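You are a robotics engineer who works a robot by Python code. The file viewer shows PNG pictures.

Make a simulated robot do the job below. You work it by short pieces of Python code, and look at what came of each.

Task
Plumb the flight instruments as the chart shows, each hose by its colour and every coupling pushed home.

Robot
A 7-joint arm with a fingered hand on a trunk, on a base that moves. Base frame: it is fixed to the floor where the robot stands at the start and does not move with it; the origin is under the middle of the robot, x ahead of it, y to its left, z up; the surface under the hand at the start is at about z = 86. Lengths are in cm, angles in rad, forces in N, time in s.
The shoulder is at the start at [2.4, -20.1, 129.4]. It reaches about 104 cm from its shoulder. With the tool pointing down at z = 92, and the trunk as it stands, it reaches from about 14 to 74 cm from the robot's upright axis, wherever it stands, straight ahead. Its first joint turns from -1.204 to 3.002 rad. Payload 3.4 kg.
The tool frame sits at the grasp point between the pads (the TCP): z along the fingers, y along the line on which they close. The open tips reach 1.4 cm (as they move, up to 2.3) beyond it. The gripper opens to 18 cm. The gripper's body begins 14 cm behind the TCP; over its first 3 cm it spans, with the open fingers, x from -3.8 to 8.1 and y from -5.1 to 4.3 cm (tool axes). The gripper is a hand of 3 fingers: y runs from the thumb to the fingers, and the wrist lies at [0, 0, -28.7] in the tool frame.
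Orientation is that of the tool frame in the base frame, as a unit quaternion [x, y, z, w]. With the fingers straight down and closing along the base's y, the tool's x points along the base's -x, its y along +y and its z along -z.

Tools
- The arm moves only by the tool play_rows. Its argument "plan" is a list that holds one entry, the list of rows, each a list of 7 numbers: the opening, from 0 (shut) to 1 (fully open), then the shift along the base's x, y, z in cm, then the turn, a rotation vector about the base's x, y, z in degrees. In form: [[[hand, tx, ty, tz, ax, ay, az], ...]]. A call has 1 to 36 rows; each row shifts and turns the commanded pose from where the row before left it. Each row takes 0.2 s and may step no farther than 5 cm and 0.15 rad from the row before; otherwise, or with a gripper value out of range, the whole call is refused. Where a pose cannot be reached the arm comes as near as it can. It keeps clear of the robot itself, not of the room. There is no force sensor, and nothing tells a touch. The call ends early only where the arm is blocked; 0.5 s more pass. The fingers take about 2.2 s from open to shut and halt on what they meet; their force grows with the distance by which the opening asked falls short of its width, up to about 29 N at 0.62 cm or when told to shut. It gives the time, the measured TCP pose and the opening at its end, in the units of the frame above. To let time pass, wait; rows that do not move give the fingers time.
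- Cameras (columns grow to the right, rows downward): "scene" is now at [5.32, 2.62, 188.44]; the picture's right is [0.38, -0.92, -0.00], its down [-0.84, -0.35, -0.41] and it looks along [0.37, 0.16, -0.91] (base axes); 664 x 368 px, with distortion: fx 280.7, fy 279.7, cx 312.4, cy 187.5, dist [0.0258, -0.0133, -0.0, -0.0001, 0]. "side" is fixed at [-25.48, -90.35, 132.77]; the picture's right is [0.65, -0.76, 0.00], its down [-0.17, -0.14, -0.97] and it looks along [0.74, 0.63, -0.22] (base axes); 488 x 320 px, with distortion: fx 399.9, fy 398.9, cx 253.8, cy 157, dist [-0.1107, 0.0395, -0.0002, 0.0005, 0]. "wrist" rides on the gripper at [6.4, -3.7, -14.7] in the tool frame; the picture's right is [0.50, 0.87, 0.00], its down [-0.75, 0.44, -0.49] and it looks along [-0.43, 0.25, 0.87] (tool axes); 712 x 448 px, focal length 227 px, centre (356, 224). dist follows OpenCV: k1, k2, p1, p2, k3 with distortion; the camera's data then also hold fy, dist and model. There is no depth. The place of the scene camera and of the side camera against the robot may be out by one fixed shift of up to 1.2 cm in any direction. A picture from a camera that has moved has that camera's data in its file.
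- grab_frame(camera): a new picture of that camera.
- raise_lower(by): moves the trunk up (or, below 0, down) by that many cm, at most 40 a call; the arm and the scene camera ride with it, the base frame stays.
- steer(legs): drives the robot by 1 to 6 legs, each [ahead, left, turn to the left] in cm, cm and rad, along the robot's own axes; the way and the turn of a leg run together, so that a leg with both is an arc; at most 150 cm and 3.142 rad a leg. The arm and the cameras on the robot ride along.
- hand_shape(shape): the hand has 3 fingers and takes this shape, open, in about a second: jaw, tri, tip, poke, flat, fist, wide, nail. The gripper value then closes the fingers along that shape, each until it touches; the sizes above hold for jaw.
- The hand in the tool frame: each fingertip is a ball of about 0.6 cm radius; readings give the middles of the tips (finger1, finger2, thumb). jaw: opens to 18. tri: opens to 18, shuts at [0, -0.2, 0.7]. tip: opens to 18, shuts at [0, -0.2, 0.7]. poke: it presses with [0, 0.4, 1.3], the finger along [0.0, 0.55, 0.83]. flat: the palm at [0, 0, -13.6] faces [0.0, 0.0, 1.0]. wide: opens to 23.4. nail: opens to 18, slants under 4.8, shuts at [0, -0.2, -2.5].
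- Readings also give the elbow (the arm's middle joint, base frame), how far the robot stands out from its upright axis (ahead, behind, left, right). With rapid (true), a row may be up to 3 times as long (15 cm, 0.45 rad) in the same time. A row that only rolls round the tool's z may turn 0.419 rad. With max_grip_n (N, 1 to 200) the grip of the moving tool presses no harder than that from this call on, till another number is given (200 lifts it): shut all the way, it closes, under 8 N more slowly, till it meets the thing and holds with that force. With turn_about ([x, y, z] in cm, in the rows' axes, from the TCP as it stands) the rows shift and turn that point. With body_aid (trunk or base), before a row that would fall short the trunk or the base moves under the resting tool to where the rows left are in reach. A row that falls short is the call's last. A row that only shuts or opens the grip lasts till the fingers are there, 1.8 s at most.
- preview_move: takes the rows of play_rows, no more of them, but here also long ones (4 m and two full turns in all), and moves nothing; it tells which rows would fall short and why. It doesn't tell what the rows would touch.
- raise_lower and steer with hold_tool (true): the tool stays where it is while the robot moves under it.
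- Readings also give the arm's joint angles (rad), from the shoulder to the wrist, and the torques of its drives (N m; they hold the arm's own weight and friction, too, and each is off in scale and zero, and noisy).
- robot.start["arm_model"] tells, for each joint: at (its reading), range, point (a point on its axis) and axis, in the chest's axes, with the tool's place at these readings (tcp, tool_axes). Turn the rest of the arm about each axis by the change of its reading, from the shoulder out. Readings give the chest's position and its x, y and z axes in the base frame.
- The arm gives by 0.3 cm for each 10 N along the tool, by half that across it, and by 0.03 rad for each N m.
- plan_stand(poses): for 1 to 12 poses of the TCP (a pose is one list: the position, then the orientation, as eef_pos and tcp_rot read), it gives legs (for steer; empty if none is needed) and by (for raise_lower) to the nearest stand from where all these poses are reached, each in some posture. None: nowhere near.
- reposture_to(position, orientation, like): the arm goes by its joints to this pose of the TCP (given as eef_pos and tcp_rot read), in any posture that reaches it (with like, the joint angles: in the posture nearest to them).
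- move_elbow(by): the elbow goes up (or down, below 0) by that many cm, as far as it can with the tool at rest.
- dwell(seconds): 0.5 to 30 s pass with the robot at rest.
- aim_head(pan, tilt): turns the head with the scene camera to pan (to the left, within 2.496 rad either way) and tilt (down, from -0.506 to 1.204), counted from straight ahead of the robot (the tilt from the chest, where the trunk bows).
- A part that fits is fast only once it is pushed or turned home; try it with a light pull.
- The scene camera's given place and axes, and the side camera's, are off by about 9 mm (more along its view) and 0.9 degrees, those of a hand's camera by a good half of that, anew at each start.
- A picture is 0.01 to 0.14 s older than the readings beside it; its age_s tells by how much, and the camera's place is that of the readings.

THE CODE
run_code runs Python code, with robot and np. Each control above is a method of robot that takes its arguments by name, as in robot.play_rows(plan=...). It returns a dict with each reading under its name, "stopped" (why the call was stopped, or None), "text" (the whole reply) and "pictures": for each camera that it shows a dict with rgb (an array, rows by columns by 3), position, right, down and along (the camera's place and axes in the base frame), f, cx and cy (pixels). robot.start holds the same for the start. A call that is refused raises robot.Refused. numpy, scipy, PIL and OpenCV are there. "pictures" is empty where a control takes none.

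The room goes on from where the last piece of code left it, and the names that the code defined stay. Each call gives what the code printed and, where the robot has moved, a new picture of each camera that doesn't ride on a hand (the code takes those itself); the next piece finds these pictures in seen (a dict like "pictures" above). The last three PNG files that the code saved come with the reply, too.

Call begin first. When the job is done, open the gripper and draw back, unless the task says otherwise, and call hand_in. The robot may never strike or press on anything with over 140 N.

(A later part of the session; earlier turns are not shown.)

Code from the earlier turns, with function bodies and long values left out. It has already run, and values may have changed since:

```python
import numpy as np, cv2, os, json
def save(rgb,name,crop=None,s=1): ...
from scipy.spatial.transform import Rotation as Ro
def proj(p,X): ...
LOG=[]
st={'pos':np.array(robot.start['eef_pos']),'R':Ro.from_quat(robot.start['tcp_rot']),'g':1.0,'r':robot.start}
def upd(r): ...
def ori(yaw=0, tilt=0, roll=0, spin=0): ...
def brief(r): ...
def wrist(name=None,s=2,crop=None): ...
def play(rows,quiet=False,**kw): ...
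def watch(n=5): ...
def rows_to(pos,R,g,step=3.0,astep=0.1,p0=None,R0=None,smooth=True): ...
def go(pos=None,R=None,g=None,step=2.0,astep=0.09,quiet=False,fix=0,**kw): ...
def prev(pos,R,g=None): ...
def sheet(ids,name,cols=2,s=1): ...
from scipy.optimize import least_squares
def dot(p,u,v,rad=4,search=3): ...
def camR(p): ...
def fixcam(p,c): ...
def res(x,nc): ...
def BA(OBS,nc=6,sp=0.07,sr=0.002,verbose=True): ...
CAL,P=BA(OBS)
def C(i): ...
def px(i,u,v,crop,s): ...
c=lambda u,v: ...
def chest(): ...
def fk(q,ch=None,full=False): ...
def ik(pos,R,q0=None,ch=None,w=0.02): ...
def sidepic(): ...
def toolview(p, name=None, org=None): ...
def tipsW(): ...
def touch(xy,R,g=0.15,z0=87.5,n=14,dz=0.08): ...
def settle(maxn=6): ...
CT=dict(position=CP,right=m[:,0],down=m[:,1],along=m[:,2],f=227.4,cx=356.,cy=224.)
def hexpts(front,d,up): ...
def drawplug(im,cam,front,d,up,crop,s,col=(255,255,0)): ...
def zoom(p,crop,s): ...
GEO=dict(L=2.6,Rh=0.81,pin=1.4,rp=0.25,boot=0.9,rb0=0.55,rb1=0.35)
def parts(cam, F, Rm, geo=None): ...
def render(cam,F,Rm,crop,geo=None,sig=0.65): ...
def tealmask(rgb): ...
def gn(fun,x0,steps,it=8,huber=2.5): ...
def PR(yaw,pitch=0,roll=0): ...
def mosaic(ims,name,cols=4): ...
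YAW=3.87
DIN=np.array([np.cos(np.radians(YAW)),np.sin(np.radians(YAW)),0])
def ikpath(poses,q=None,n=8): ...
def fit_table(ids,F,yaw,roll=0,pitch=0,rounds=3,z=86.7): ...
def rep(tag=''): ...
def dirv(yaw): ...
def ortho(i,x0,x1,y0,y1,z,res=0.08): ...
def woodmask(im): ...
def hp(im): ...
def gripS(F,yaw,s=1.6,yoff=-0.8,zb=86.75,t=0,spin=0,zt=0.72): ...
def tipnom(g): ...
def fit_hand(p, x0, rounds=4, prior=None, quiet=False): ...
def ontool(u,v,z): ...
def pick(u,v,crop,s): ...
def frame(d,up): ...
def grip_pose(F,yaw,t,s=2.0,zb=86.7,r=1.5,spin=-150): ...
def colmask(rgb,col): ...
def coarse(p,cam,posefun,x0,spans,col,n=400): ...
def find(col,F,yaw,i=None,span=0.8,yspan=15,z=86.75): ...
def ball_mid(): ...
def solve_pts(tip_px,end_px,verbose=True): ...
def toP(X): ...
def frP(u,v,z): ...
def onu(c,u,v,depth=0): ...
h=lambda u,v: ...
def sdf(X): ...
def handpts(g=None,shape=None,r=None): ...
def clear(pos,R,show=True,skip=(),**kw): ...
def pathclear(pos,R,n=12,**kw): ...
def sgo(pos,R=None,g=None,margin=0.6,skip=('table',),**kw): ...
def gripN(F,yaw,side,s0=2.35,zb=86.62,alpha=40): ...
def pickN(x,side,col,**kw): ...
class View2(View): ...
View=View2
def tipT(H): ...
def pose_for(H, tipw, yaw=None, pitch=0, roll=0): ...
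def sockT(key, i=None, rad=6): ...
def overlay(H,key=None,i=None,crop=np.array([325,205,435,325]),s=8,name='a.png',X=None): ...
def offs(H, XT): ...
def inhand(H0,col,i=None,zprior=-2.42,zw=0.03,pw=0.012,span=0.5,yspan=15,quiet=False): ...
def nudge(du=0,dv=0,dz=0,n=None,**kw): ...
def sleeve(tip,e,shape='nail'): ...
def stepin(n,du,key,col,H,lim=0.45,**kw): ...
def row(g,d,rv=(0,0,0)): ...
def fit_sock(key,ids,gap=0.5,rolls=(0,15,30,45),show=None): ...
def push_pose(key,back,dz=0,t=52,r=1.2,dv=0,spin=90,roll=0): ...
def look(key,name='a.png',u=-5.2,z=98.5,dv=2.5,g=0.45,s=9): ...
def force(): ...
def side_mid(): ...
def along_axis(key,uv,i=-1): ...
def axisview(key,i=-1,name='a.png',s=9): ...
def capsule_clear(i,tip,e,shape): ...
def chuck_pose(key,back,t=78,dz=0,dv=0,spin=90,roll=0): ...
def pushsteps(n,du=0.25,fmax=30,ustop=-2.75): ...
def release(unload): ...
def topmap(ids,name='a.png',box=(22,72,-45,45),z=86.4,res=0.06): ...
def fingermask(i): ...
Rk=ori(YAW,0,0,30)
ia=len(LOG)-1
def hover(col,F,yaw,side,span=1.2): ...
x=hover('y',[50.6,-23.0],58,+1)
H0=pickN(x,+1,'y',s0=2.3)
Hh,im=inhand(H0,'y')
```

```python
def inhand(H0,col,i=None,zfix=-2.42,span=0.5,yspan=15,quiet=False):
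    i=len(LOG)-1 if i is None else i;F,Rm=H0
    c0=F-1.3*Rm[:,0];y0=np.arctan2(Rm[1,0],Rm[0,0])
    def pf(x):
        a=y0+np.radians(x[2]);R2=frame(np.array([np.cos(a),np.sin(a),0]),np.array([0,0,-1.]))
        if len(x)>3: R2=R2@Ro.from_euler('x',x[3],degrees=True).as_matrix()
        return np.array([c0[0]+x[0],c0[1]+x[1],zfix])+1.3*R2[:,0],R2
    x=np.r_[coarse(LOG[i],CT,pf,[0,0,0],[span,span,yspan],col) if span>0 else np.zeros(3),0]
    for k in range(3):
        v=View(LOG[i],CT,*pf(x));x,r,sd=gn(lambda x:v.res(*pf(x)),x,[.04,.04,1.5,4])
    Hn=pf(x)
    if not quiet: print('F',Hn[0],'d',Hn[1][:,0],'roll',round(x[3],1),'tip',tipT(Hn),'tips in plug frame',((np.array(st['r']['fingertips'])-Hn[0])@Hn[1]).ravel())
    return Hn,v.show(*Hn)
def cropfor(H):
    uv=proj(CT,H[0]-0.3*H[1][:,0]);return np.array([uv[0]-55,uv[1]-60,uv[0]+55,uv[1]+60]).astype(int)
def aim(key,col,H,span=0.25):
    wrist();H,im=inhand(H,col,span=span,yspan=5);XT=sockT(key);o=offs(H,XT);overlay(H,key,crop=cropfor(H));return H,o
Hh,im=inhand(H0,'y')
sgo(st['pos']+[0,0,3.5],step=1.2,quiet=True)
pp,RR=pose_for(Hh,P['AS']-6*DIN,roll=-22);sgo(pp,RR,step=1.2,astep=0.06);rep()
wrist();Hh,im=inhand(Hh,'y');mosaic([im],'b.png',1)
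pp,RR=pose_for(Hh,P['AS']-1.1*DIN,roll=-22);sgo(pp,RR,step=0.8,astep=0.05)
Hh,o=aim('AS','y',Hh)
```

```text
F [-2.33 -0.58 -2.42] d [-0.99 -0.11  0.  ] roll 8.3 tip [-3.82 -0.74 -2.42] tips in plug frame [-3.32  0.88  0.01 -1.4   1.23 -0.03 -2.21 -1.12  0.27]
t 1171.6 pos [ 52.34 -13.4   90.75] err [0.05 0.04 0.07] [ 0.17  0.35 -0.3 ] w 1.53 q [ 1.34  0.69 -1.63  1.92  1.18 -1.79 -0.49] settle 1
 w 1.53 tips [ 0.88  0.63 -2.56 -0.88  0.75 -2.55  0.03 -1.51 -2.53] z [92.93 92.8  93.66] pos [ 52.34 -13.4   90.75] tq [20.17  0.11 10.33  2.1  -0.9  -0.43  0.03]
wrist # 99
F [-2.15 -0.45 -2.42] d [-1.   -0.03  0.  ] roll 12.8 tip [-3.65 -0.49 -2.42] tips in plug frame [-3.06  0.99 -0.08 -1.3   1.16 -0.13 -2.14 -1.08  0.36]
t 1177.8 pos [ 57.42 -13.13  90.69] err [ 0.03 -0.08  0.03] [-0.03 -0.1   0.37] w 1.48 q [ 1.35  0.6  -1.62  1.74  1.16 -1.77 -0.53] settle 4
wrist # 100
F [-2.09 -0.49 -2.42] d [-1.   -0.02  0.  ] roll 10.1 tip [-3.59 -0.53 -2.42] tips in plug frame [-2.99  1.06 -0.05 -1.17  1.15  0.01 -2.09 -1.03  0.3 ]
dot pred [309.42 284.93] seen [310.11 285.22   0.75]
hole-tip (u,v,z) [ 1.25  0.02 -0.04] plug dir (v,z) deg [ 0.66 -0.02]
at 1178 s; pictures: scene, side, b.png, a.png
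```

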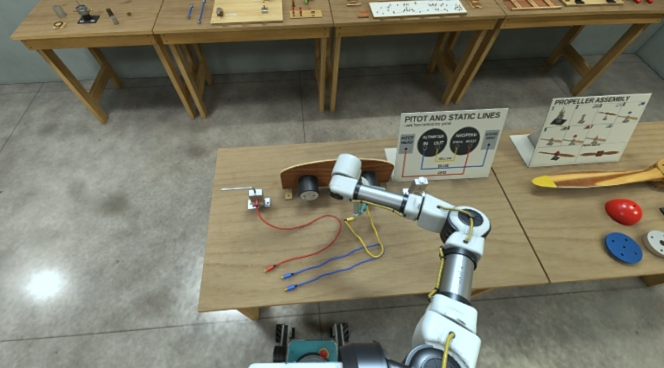

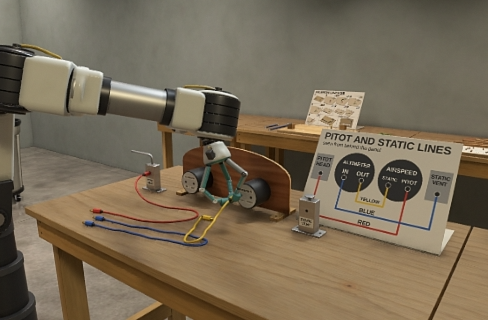

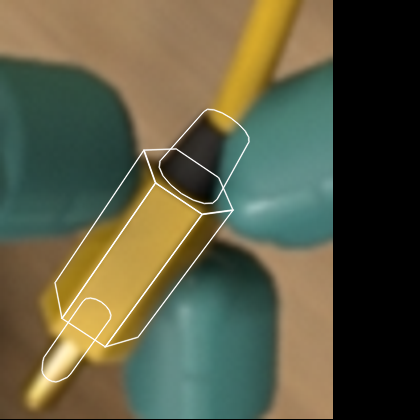

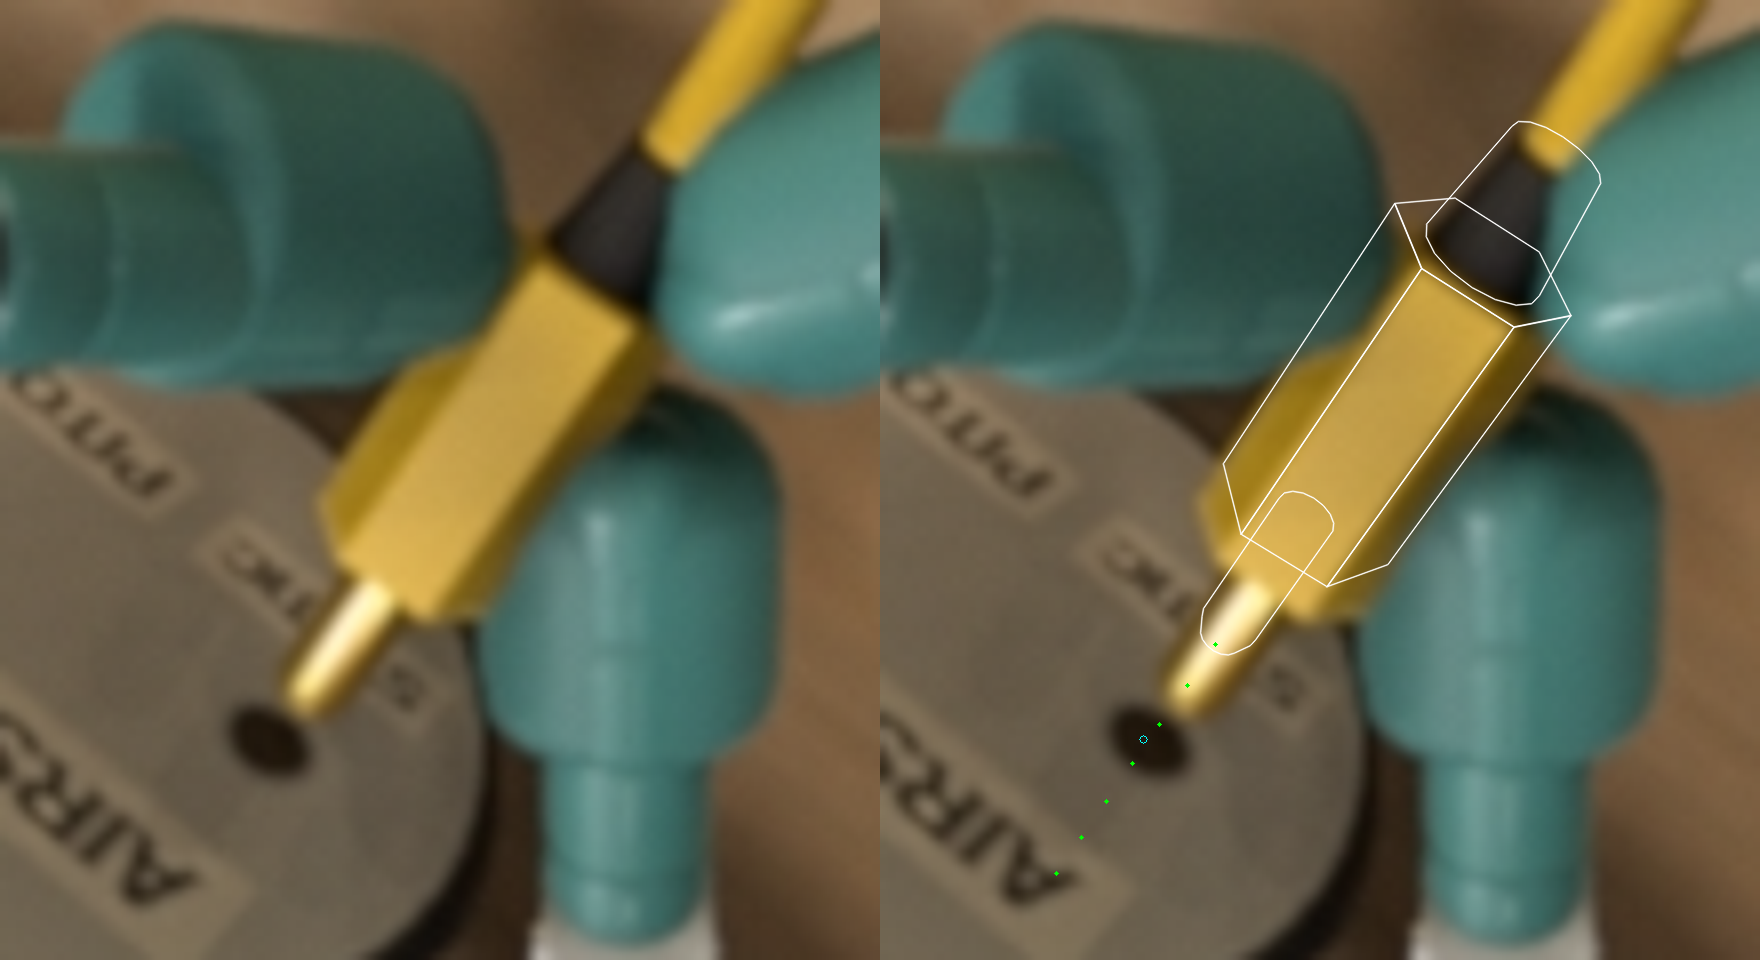

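```python
crop=cropfor(Hh)
def model_pts(F,Rm):
    d,s,up=Rm.T;g=GEO;c=lambda a:0.75*(np.cos(np.radians(a))*s+np.sin(np.radians(a))*up)
    o={'tipc':F+(g['pin']-0.25)*d,'end':F-(2.6+g['boot'])*d+0.0*up}
    for a in range(0,360,60): o['f%d'%a]=F+c(a);o['r%d'%a]=F-2.6*d+c(a)
    return o
def pnp(pts,H,crop,s=8,zc=-2.42,zw=0.15,verbose=True):
    F,Rm=H;tips=np.array(st['r']['fingertips'])
    def un(x): return F+x[:3],Rm@Ro.from_rotvec(np.radians(x[3:])).as_matrix()
    def f(x):
        F2,R2=un(x);mp=model_pts(F2,R2);tp=(tips-F2)@R2
        return np.r_[np.concatenate([(proj(CT,mp[k])-pick(*uv,crop,s))/(0.9 if k=='end' else 0.5) for k,uv in pts.items()]),((F2-1.9*R2[:,0])[2]-zc)/zw]
    sol=least_squares(f,np.zeros(6));Hn=un(sol.x);sd=np.sqrt(np.diag(np.linalg.inv(sol.jac.T@sol.jac)))
    if verbose: print('F',Hn[0],'d',Hn[1][:,0],'tip',tipT(Hn),'pitch',np.degrees(-Hn[1][2,0]).round(1),'sd',sd,'\nres',sol.fun,'\ntips',((tips-Hn[0])@Hn[1]).ravel())
    return Hn
for k,v in model_pts(*Hh).items(): print(k,((proj(CT,v)-crop[:2]+.5)*8).round(),end='; ')
pts={'r120':(543,258),'r60':(640,322),'f120':(340,562),'f60':(430,625),'f180':(318,505),'f0':(490,603),'tipc':(312,688),'end':(662,158)}
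Hp=pnp(pts,Hh,crop)
Hf,im=fit_hand(LOG[-1],Hp,prior=lambda F,Rm:np.tile([((F-1.9*Rm[:,0])[2]+2.42)/0.05],30))
overlay(Hp,'AS',crop=crop);overlay(Hf,'AS',crop=crop,name='c.png')
save(robot.grab_frame(camera='side')['pictures']['side']['rgb'],'b.png',(150,150,290,260),8)
XT=sockT('AS');offs(Hp,XT);offs(Hf,XT)
```

```text
tipc [350. 623.]; end [677. 155.]; f0 [510. 566.]; r0 [693. 317.]; f60 [448. 588.]; r60 [635. 329.]; f120 [360. 535.]; r120 [540. 269.]; f180 [342. 463.]; r180 [513. 202.]; f240 [406. 446.]; r240 [575. 197.]; f300 [487. 496.]; r300 [660. 252.]; F [-2.15 -0.61 -2.94] d [-0.97 -0.07 -0.23] tip [-3.6  -0.71 -3.27] pitch 12.9 sd [0.06 0.03 0.08 1.66 1.16 0.41] 
res [ 0.03  0.66 -0.84 -0.39  0.59  0.43  0.87 -1.42 -0.99 -0.55 -0.62  1.54  0.43 -0.23  0.93 -0.14 -0.59] 
tips [-3.11  1.06  0.15 -1.32  1.17 -0.22 -2.14 -1.03  0.26]
F [-2.24 -0.59 -2.8 ] d [-0.98 -0.08 -0.2 ] up [ 0.22 -0.19 -0.96] tip [-3.59 -0.7  -3.08] rms 17.6
dot pred [309.42 284.93] seen [310.11 285.22   0.75]
hole-tip (u,v,z) [ 1.23 -0.14 -0.9 ] plug dir (v,z) deg [ 3.12 12.89]
hole-tip (u,v,z) [ 1.13 -0.08 -0.74] plug dir (v,z) deg [ 2.13 12.03]
at 1178 s; pictures: a.png, c.png, b.png
```

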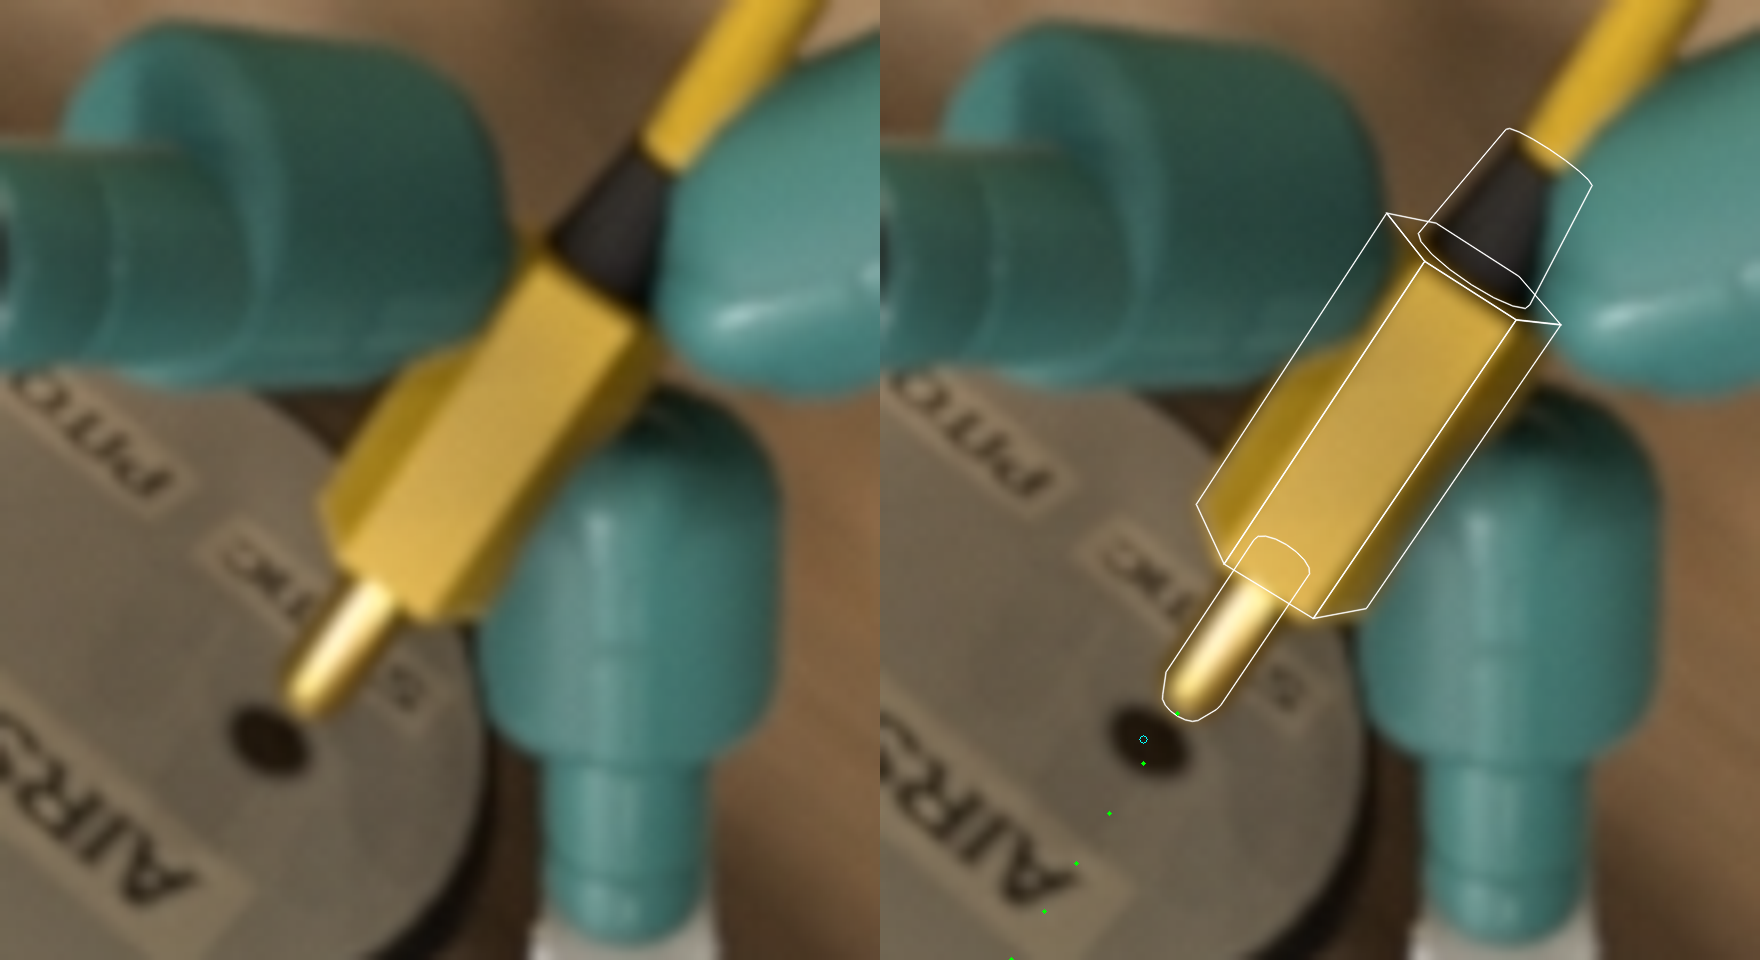

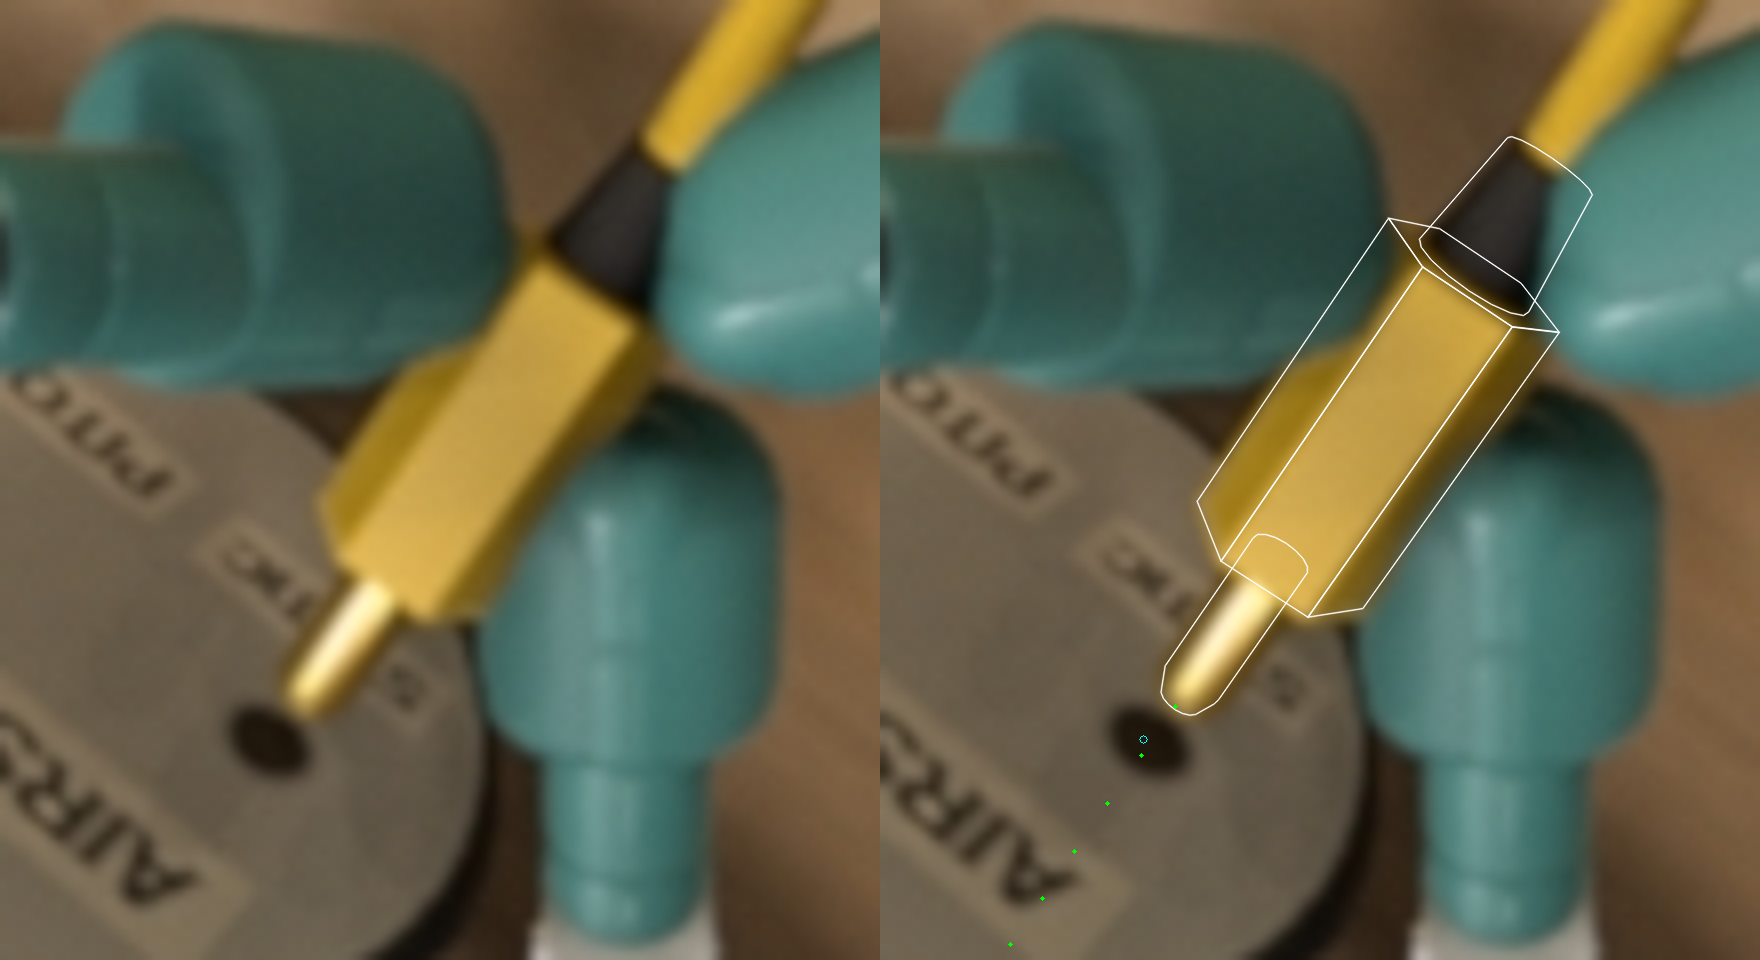

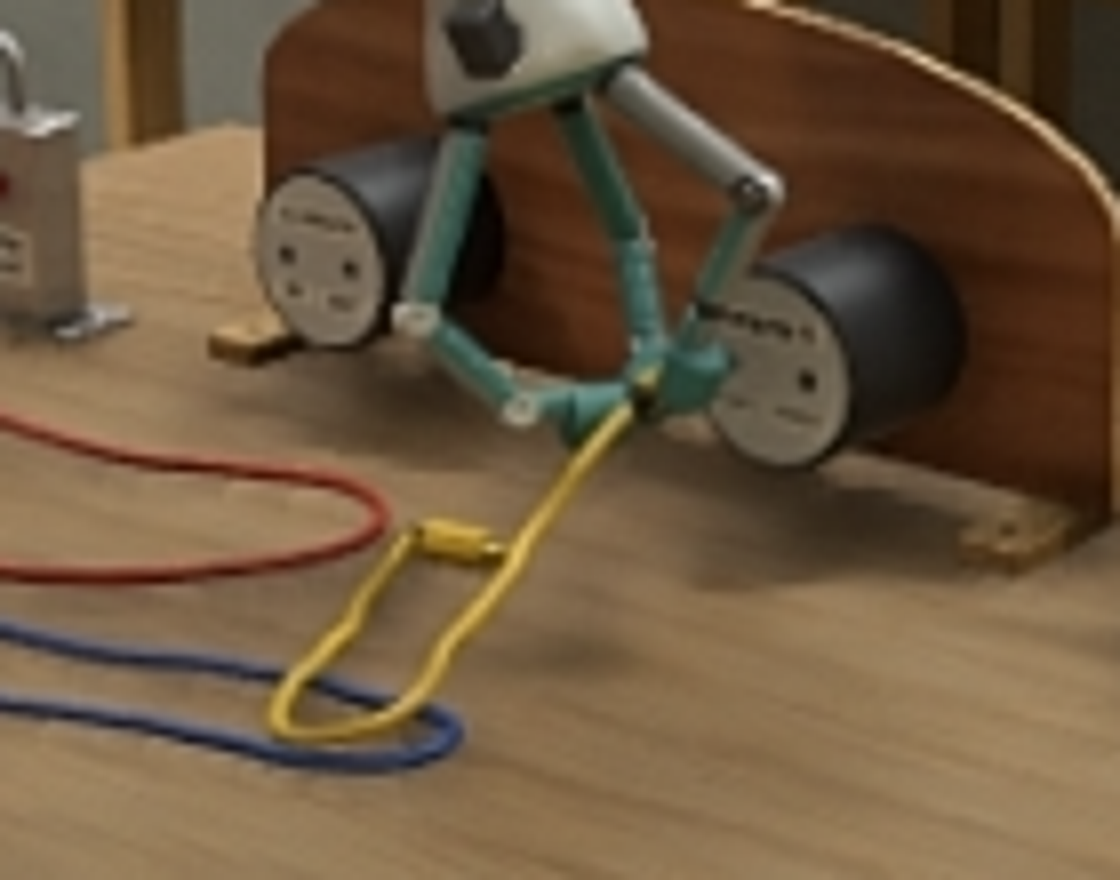

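```python
def free_fit(H,zc=-2.42,quiet=False):
    return fit_hand(LOG[-1],H,prior=lambda F,Rm:np.tile([((F-1.9*Rm[:,0])[2]-zc)/0.05],30),quiet=quiet)[0]
def aim(key,H,name='a.png'):
    wrist();H=free_fit(H);XT=sockT(key);o=offs(H,XT);overlay(H,key,crop=cropfor(H),name=name)
    print('tips in plug frame',((np.array(st['r']['fingertips'])-H[0])@H[1]).ravel(),'pitch in hand',np.degrees(-H[1][2,0]).round(1));return H,o
play([row(0,[0,0,0])]*2,quiet=True,max_grip_n=8);settle();rep()
pp,RR=pose_for(Hf,P['AS']-1.3*DIN,pitch=2,roll=-22);clear(pp,RR,r=1.3);sgo(pp,RR,step=0.5,astep=0.03)
Hh,o=aim('AS',Hf)
pp,RR=pose_for(Hh,P['AS']+0.8*DIN,pitch=2,roll=-22);clear(pp,RR,r=1.2)
```

```text
w 1.47 tips [ 0.74  0.56 -2.67 -0.99  0.69 -2.68 -0.03 -1.37 -2.5 ] z [92.96 92.9  93.52] pos [ 57.42 -13.14  90.69] tq [22.34  0.08 10.69  1.39 -0.93 -0.47 -0.01]
clear [(1.05, 'air', 'f21'), (3.54, 'panel', 'f22'), (5.76, 'table', 'f20'), (10.86, 'alt', 'f22')]
t 1185.7 pos [ 56.46 -12.9   90.7 ] err [-0.16  0.13  0.07] [ 0.2  -0.22 -0.4 ] w 1.45 q [ 1.39  0.52 -1.65  1.56  1.34 -1.81 -0.61] settle 4
wrist # 101
F [-2.23 -0.63 -2.82] d [-0.97 -0.1  -0.21] up [ 0.23 -0.23 -0.95] tip [-3.57 -0.77 -3.11] rms 16.8
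dot pred [300.78 296.29] seen [300.65 296.84   0.77]
hole-tip (u,v,z) [ 1.4  -0.04  0.01] plug dir (v,z) deg [-1.33  2.84]
tips in plug frame [-3.15  1.01  0.19 -1.41  1.18 -0.24 -2.13 -0.94  0.37] pitch in hand 12.0
clear [(-0.2, 'air', 'f20'), (1.55, 'panel', 'f22'), (5.77, 'table', 'f20'), (10.76, 'alt', 'f22')]
at 1186 s; pictures: scene, side, a.png
```

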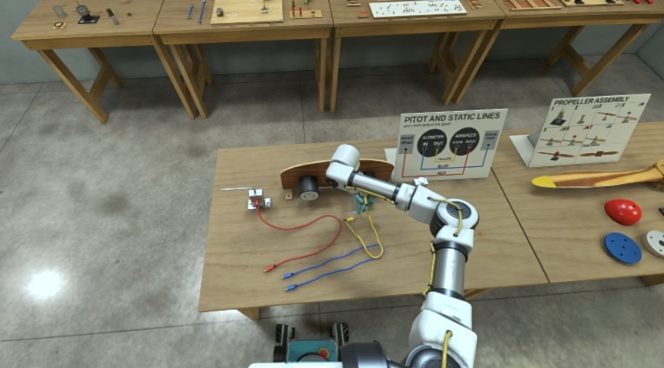

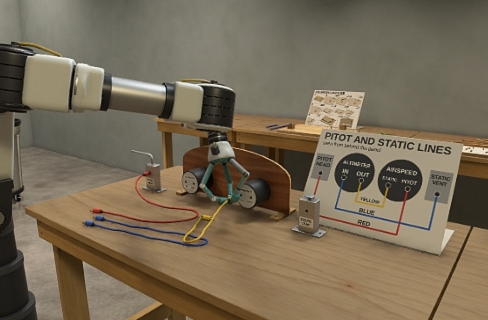

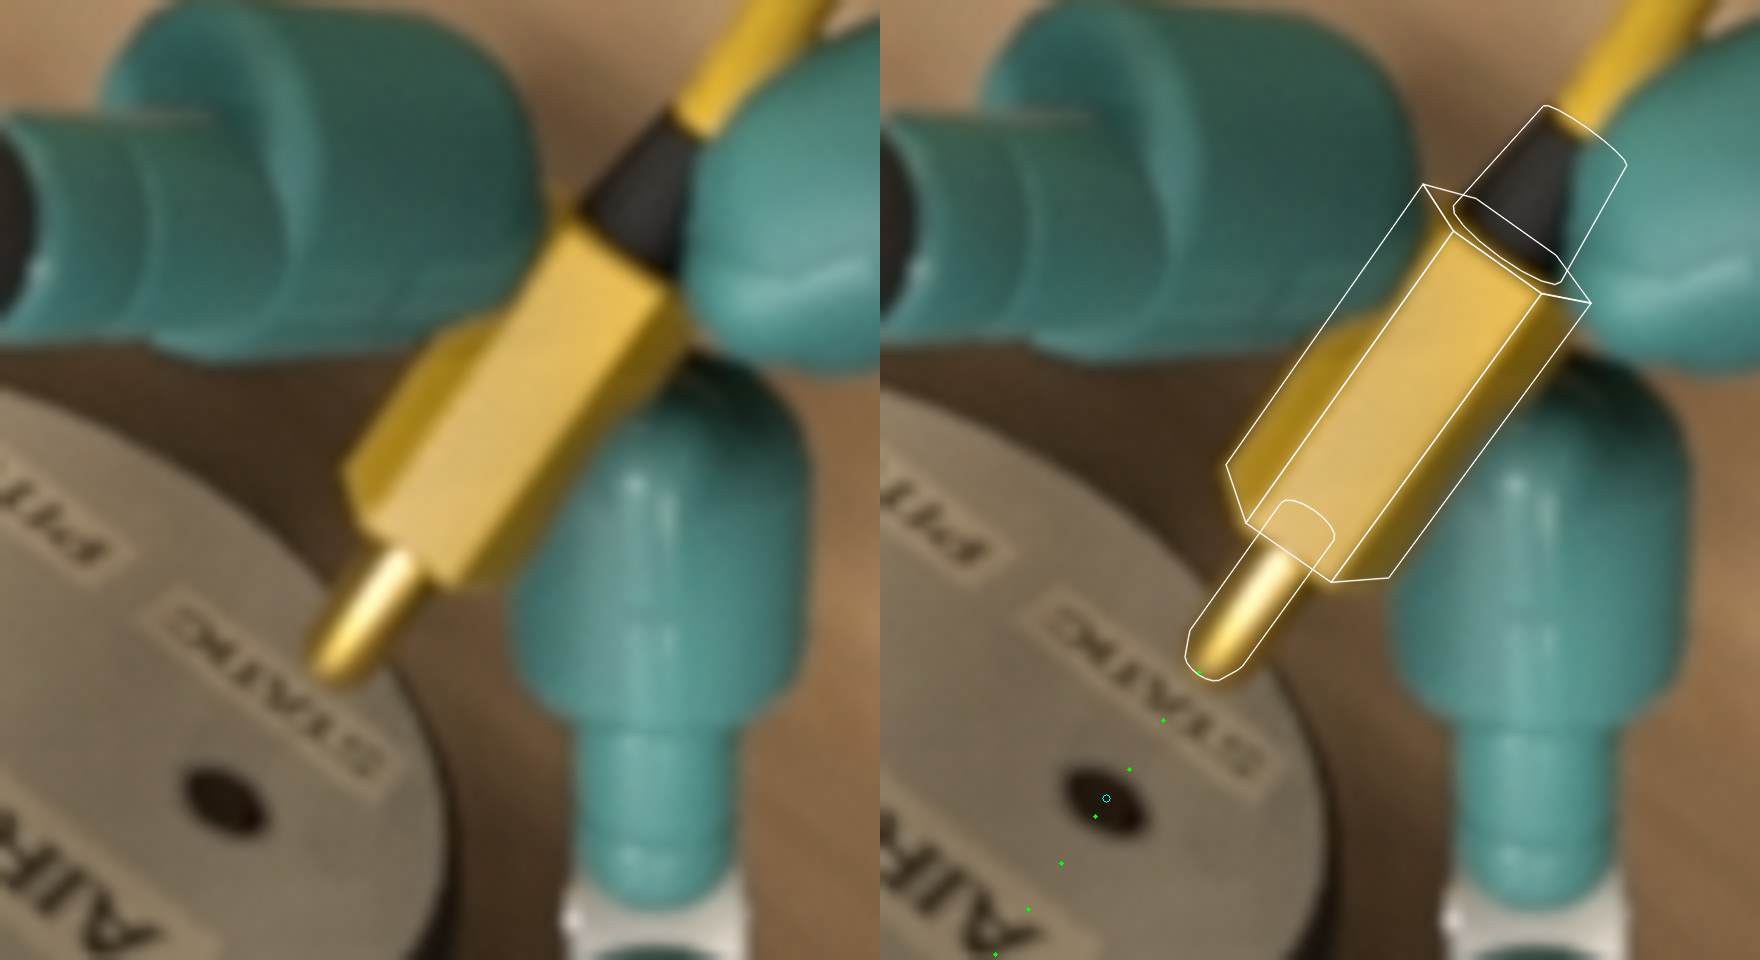

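```python
def stepin(n,du,H,fmax=12,gapstop=0.62,**kw):
    ims=[];Hn=H;crop=cropfor(H)
    for k in range(n):
        nudge(du,**kw);wrist();Hn=free_fit(Hn,quiet=True);F=force()
        gap=-toP(st['pos']+st['R'].apply(Hn[0]))[0]
        print(k,'gap',round(gap,2),'shift',(Hn[0]-H[0])@H[1],'F',F,'w',st['r']['grip_width'],np.array(st['r']['fingertips']).ravel())
        ims.append(zoom(LOG[-1],crop,4))
        if np.linalg.norm(F)>fmax or gap<gapstop: break
    mosaic(ims,'a.png',min(4,len(ims)));return Hn
nudge(0.95,-0.05,-0.04)
Hh,o=aim('AS',Hh,'b.png');tq0=np.array(st['r']['joint torques'])
```

```text
wrist # 102
F [-2.22 -0.65 -2.93] d [-0.96 -0.11 -0.27] up [ 0.29 -0.23 -0.93] tip [-3.54 -0.8  -3.31] rms 11.1
dot pred [310.71 285.44] seen [310.27 285.81   0.81]
hole-tip (u,v,z) [ 0.36  0.03 -0.18] plug dir (v,z) deg [-0.46  6.38]
tips in plug frame [-3.16  0.93  0.32 -1.44  1.18 -0.27 -2.17 -1.02  0.43] pitch in hand 15.5
at 1189 s; pictures: scene, side, b.png
```

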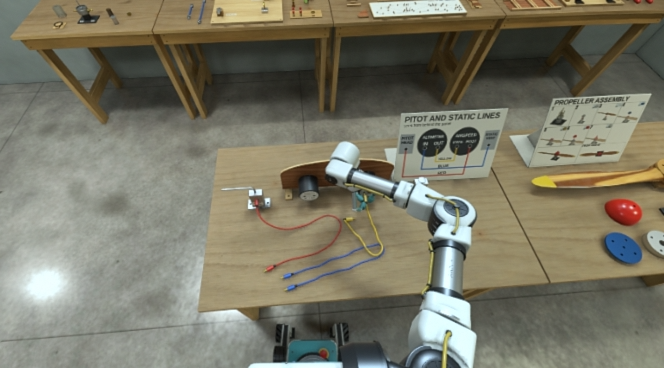

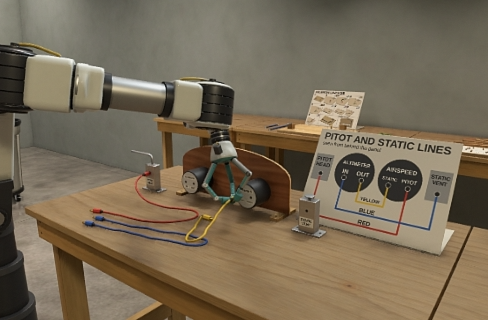

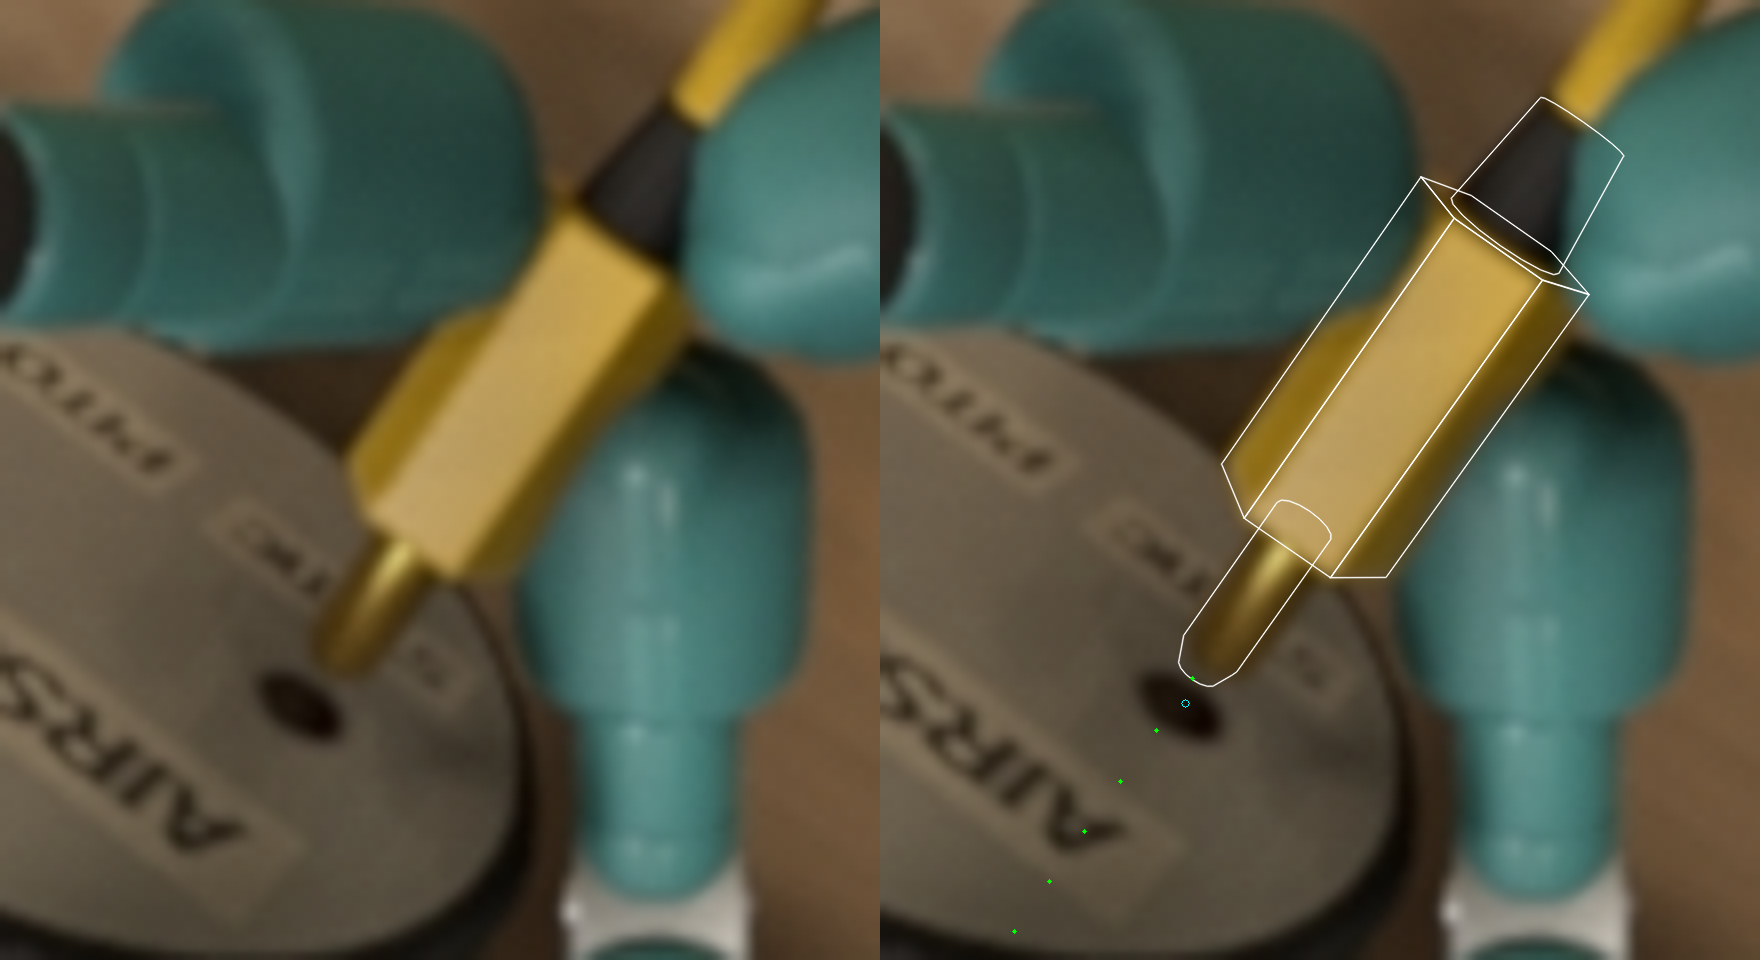

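```python
nudge(0,0.0,-0.07)
Hn=stepin(4,0.27,Hh,fmax=5)
```

```text
wrist # 103
0 gap 1.72 shift [ 0.   -0.01  0.  ] F [0.29 0.33 0.51] w 1.45 [ 0.91  0.66 -2.58 -1.04  0.72 -2.58 -0.03 -1.42 -2.5 ]
wrist # 104
1 gap 1.29 shift [-0.    0.01  0.  ] F [0.29 0.67 1.27] w 1.45 [ 0.91  0.66 -2.58 -1.04  0.72 -2.58 -0.03 -1.42 -2.5 ]
wrist # 105
2 gap 1.22 shift [-0.07  0.04 -0.12] F [0.42 0.15 0.48] w 1.47 [ 0.79  0.62 -2.57 -0.87  0.77 -2.59  0.02 -1.47 -2.56]
wrist # 106
3 gap 1.18 shift [-0.34 -0.01 -0.44] F [2.33 0.8  0.83] w 1.45 [ 0.91  0.59 -2.56 -0.77  0.66 -2.75  0.04 -1.35 -2.52]
at 1206 s; pictures: scene, side, a.png
```

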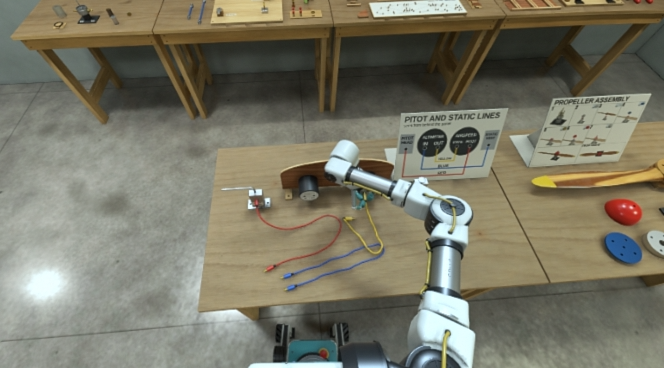

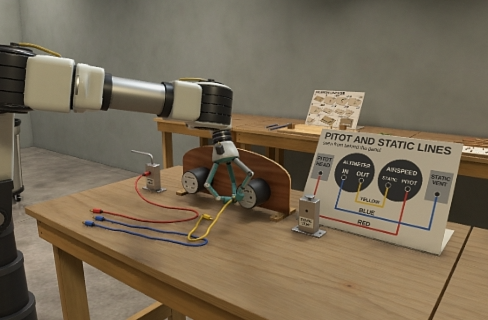

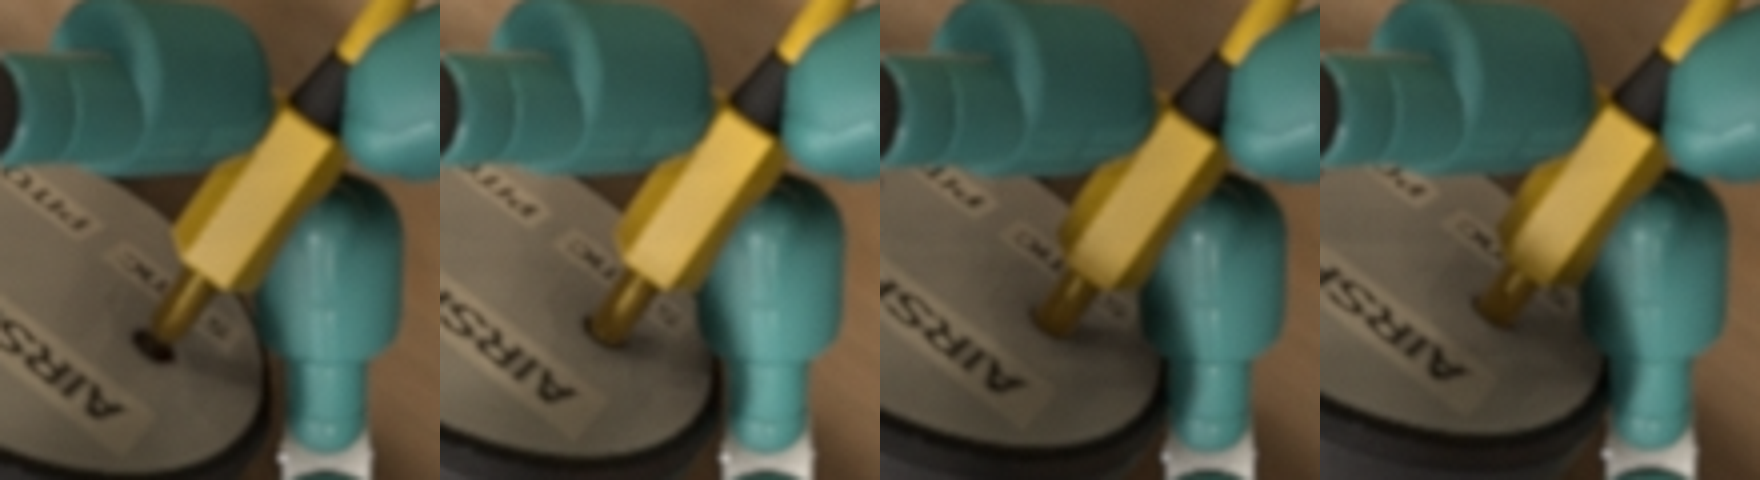

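```python
def shove(n,du,H,fmax=12,name='a.png'):
    ims=[];crop=cropfor(H)
    for k in range(n):
        nudge(du);wrist();F=force()
        print(k,'nominal gap',round(-toP(st['pos']+st['R'].apply(H[0]))[0],2),'F',F,'w',st['r']['grip_width'],'tips u',toP(tipsW())[:,0],np.array(st['r']['fingertips']).ravel())
        ims.append(zoom(LOG[-1],crop,4))
        if np.linalg.norm(F)>fmax: break
    mosaic(ims,name,min(4,len(ims)))
shove(6,0.25,Hh,fmax=11.5)
```

```text
wrist # 107
0 nominal gap 0.86 F [5.43 0.7  0.8 ] w 1.38 tips u [-3.97 -2.4  -3.11] [ 0.81  0.6  -2.63 -0.77  0.66 -2.75  0.04 -1.35 -2.52]
wrist # 108
1 nominal gap 0.62 F [ 8.16 -0.29 -0.47] w 1.4 tips u [-3.76 -2.19 -2.87] [ 0.84  0.56 -2.62 -0.76  0.69 -2.62  0.04 -1.35 -2.52]
wrist # 109
2 nominal gap 0.46 F [10.4  -0.28 -0.03] w 1.39 tips u [-3.63 -2.03 -2.71] [ 0.87  0.54 -2.62 -0.75  0.61 -2.68  0.04 -1.35 -2.52]
wrist # 110
3 nominal gap 0.33 F [13.67 -0.53 -0.42] w 1.45 tips u [-3.68 -1.95 -2.52] [ 1.05  0.5  -2.62 -0.7   0.62 -2.71  0.   -1.47 -2.6 ]
at 1219 s; pictures: scene, side, a.png
```

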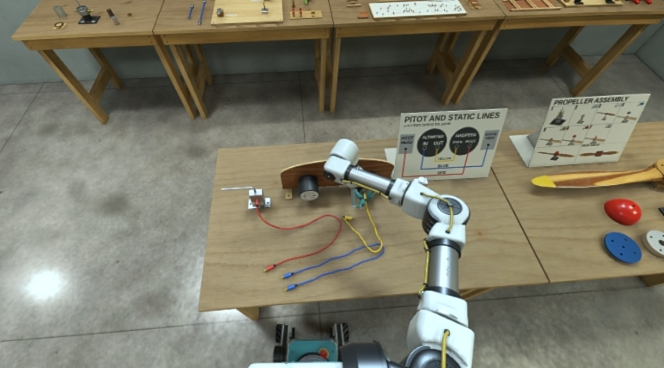

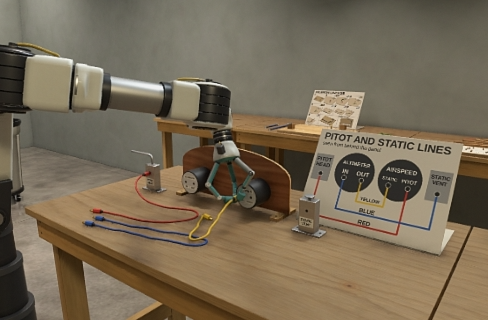

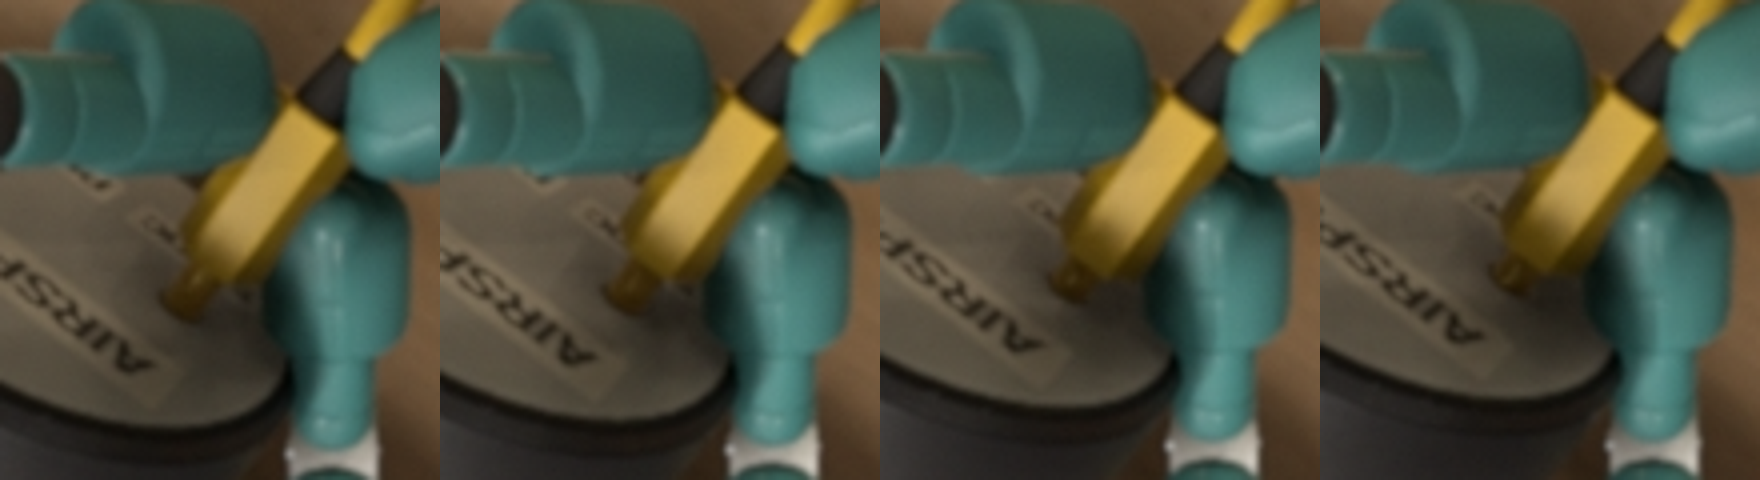

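```python
def letgo():
    for k in range(8):
        F=force()
        if F[0]<2.0: break
        nudge(-min(0.45,max(0.15,F[0]/22)))
    print('unloaded',force())
    zt=st['R'].apply([0,0,1])
    play([row(0.11,-0.12*DIN)]*3+[row(0.17,-0.2*DIN-0.1*zt)]*3+[row(0.17,-0.25*DIN-0.5*zt)]*3+[row(0.2,-0.4*DIN-0.7*zt)]*4,quiet=True);settle();print('free',force())
    wrist()
letgo();save(LOG[-1]['rgb'],'b.png',(200,100,520,400),3)
v=toP(P['AS'])[1]
sgo(frP(-12,v,100),ori(YAW,10,0,40),g=0.2,astep=0.12)
upd(robot.hand_shape(shape='jaw'));play([row(0.3,[0,0,0])]*2,quiet=True,max_grip_n=15)
look('AS',u=-6,z=101,dv=2.0,g=0.3)
```

```text
unloaded [ 0.31 -2.38  1.39]
free [-0.19  0.17 -0.15]
wrist # 111
t 1234.6 pos [ 50.31 -12.85  99.88] err [ 0.18  0.14 -0.12] [ 0.02 -0.38  0.14] w 3.58 q [ 1.57  1.03 -1.63  2.24  1.35 -1.45 -1.12] settle 4
t 1243.7 pos [ 55.98 -10.58 101.02] err [-0.    0.01  0.02] [-0.01  0.16 -0.06] w 5.51 q [ 1.61  0.8  -1.61  1.86  1.58 -1.55 -2.15] settle 3
wrist # 112
camera at [ -2.8  -14.24 114.73]
at 1244 s; pictures: scene, side, b.png, a.png
```

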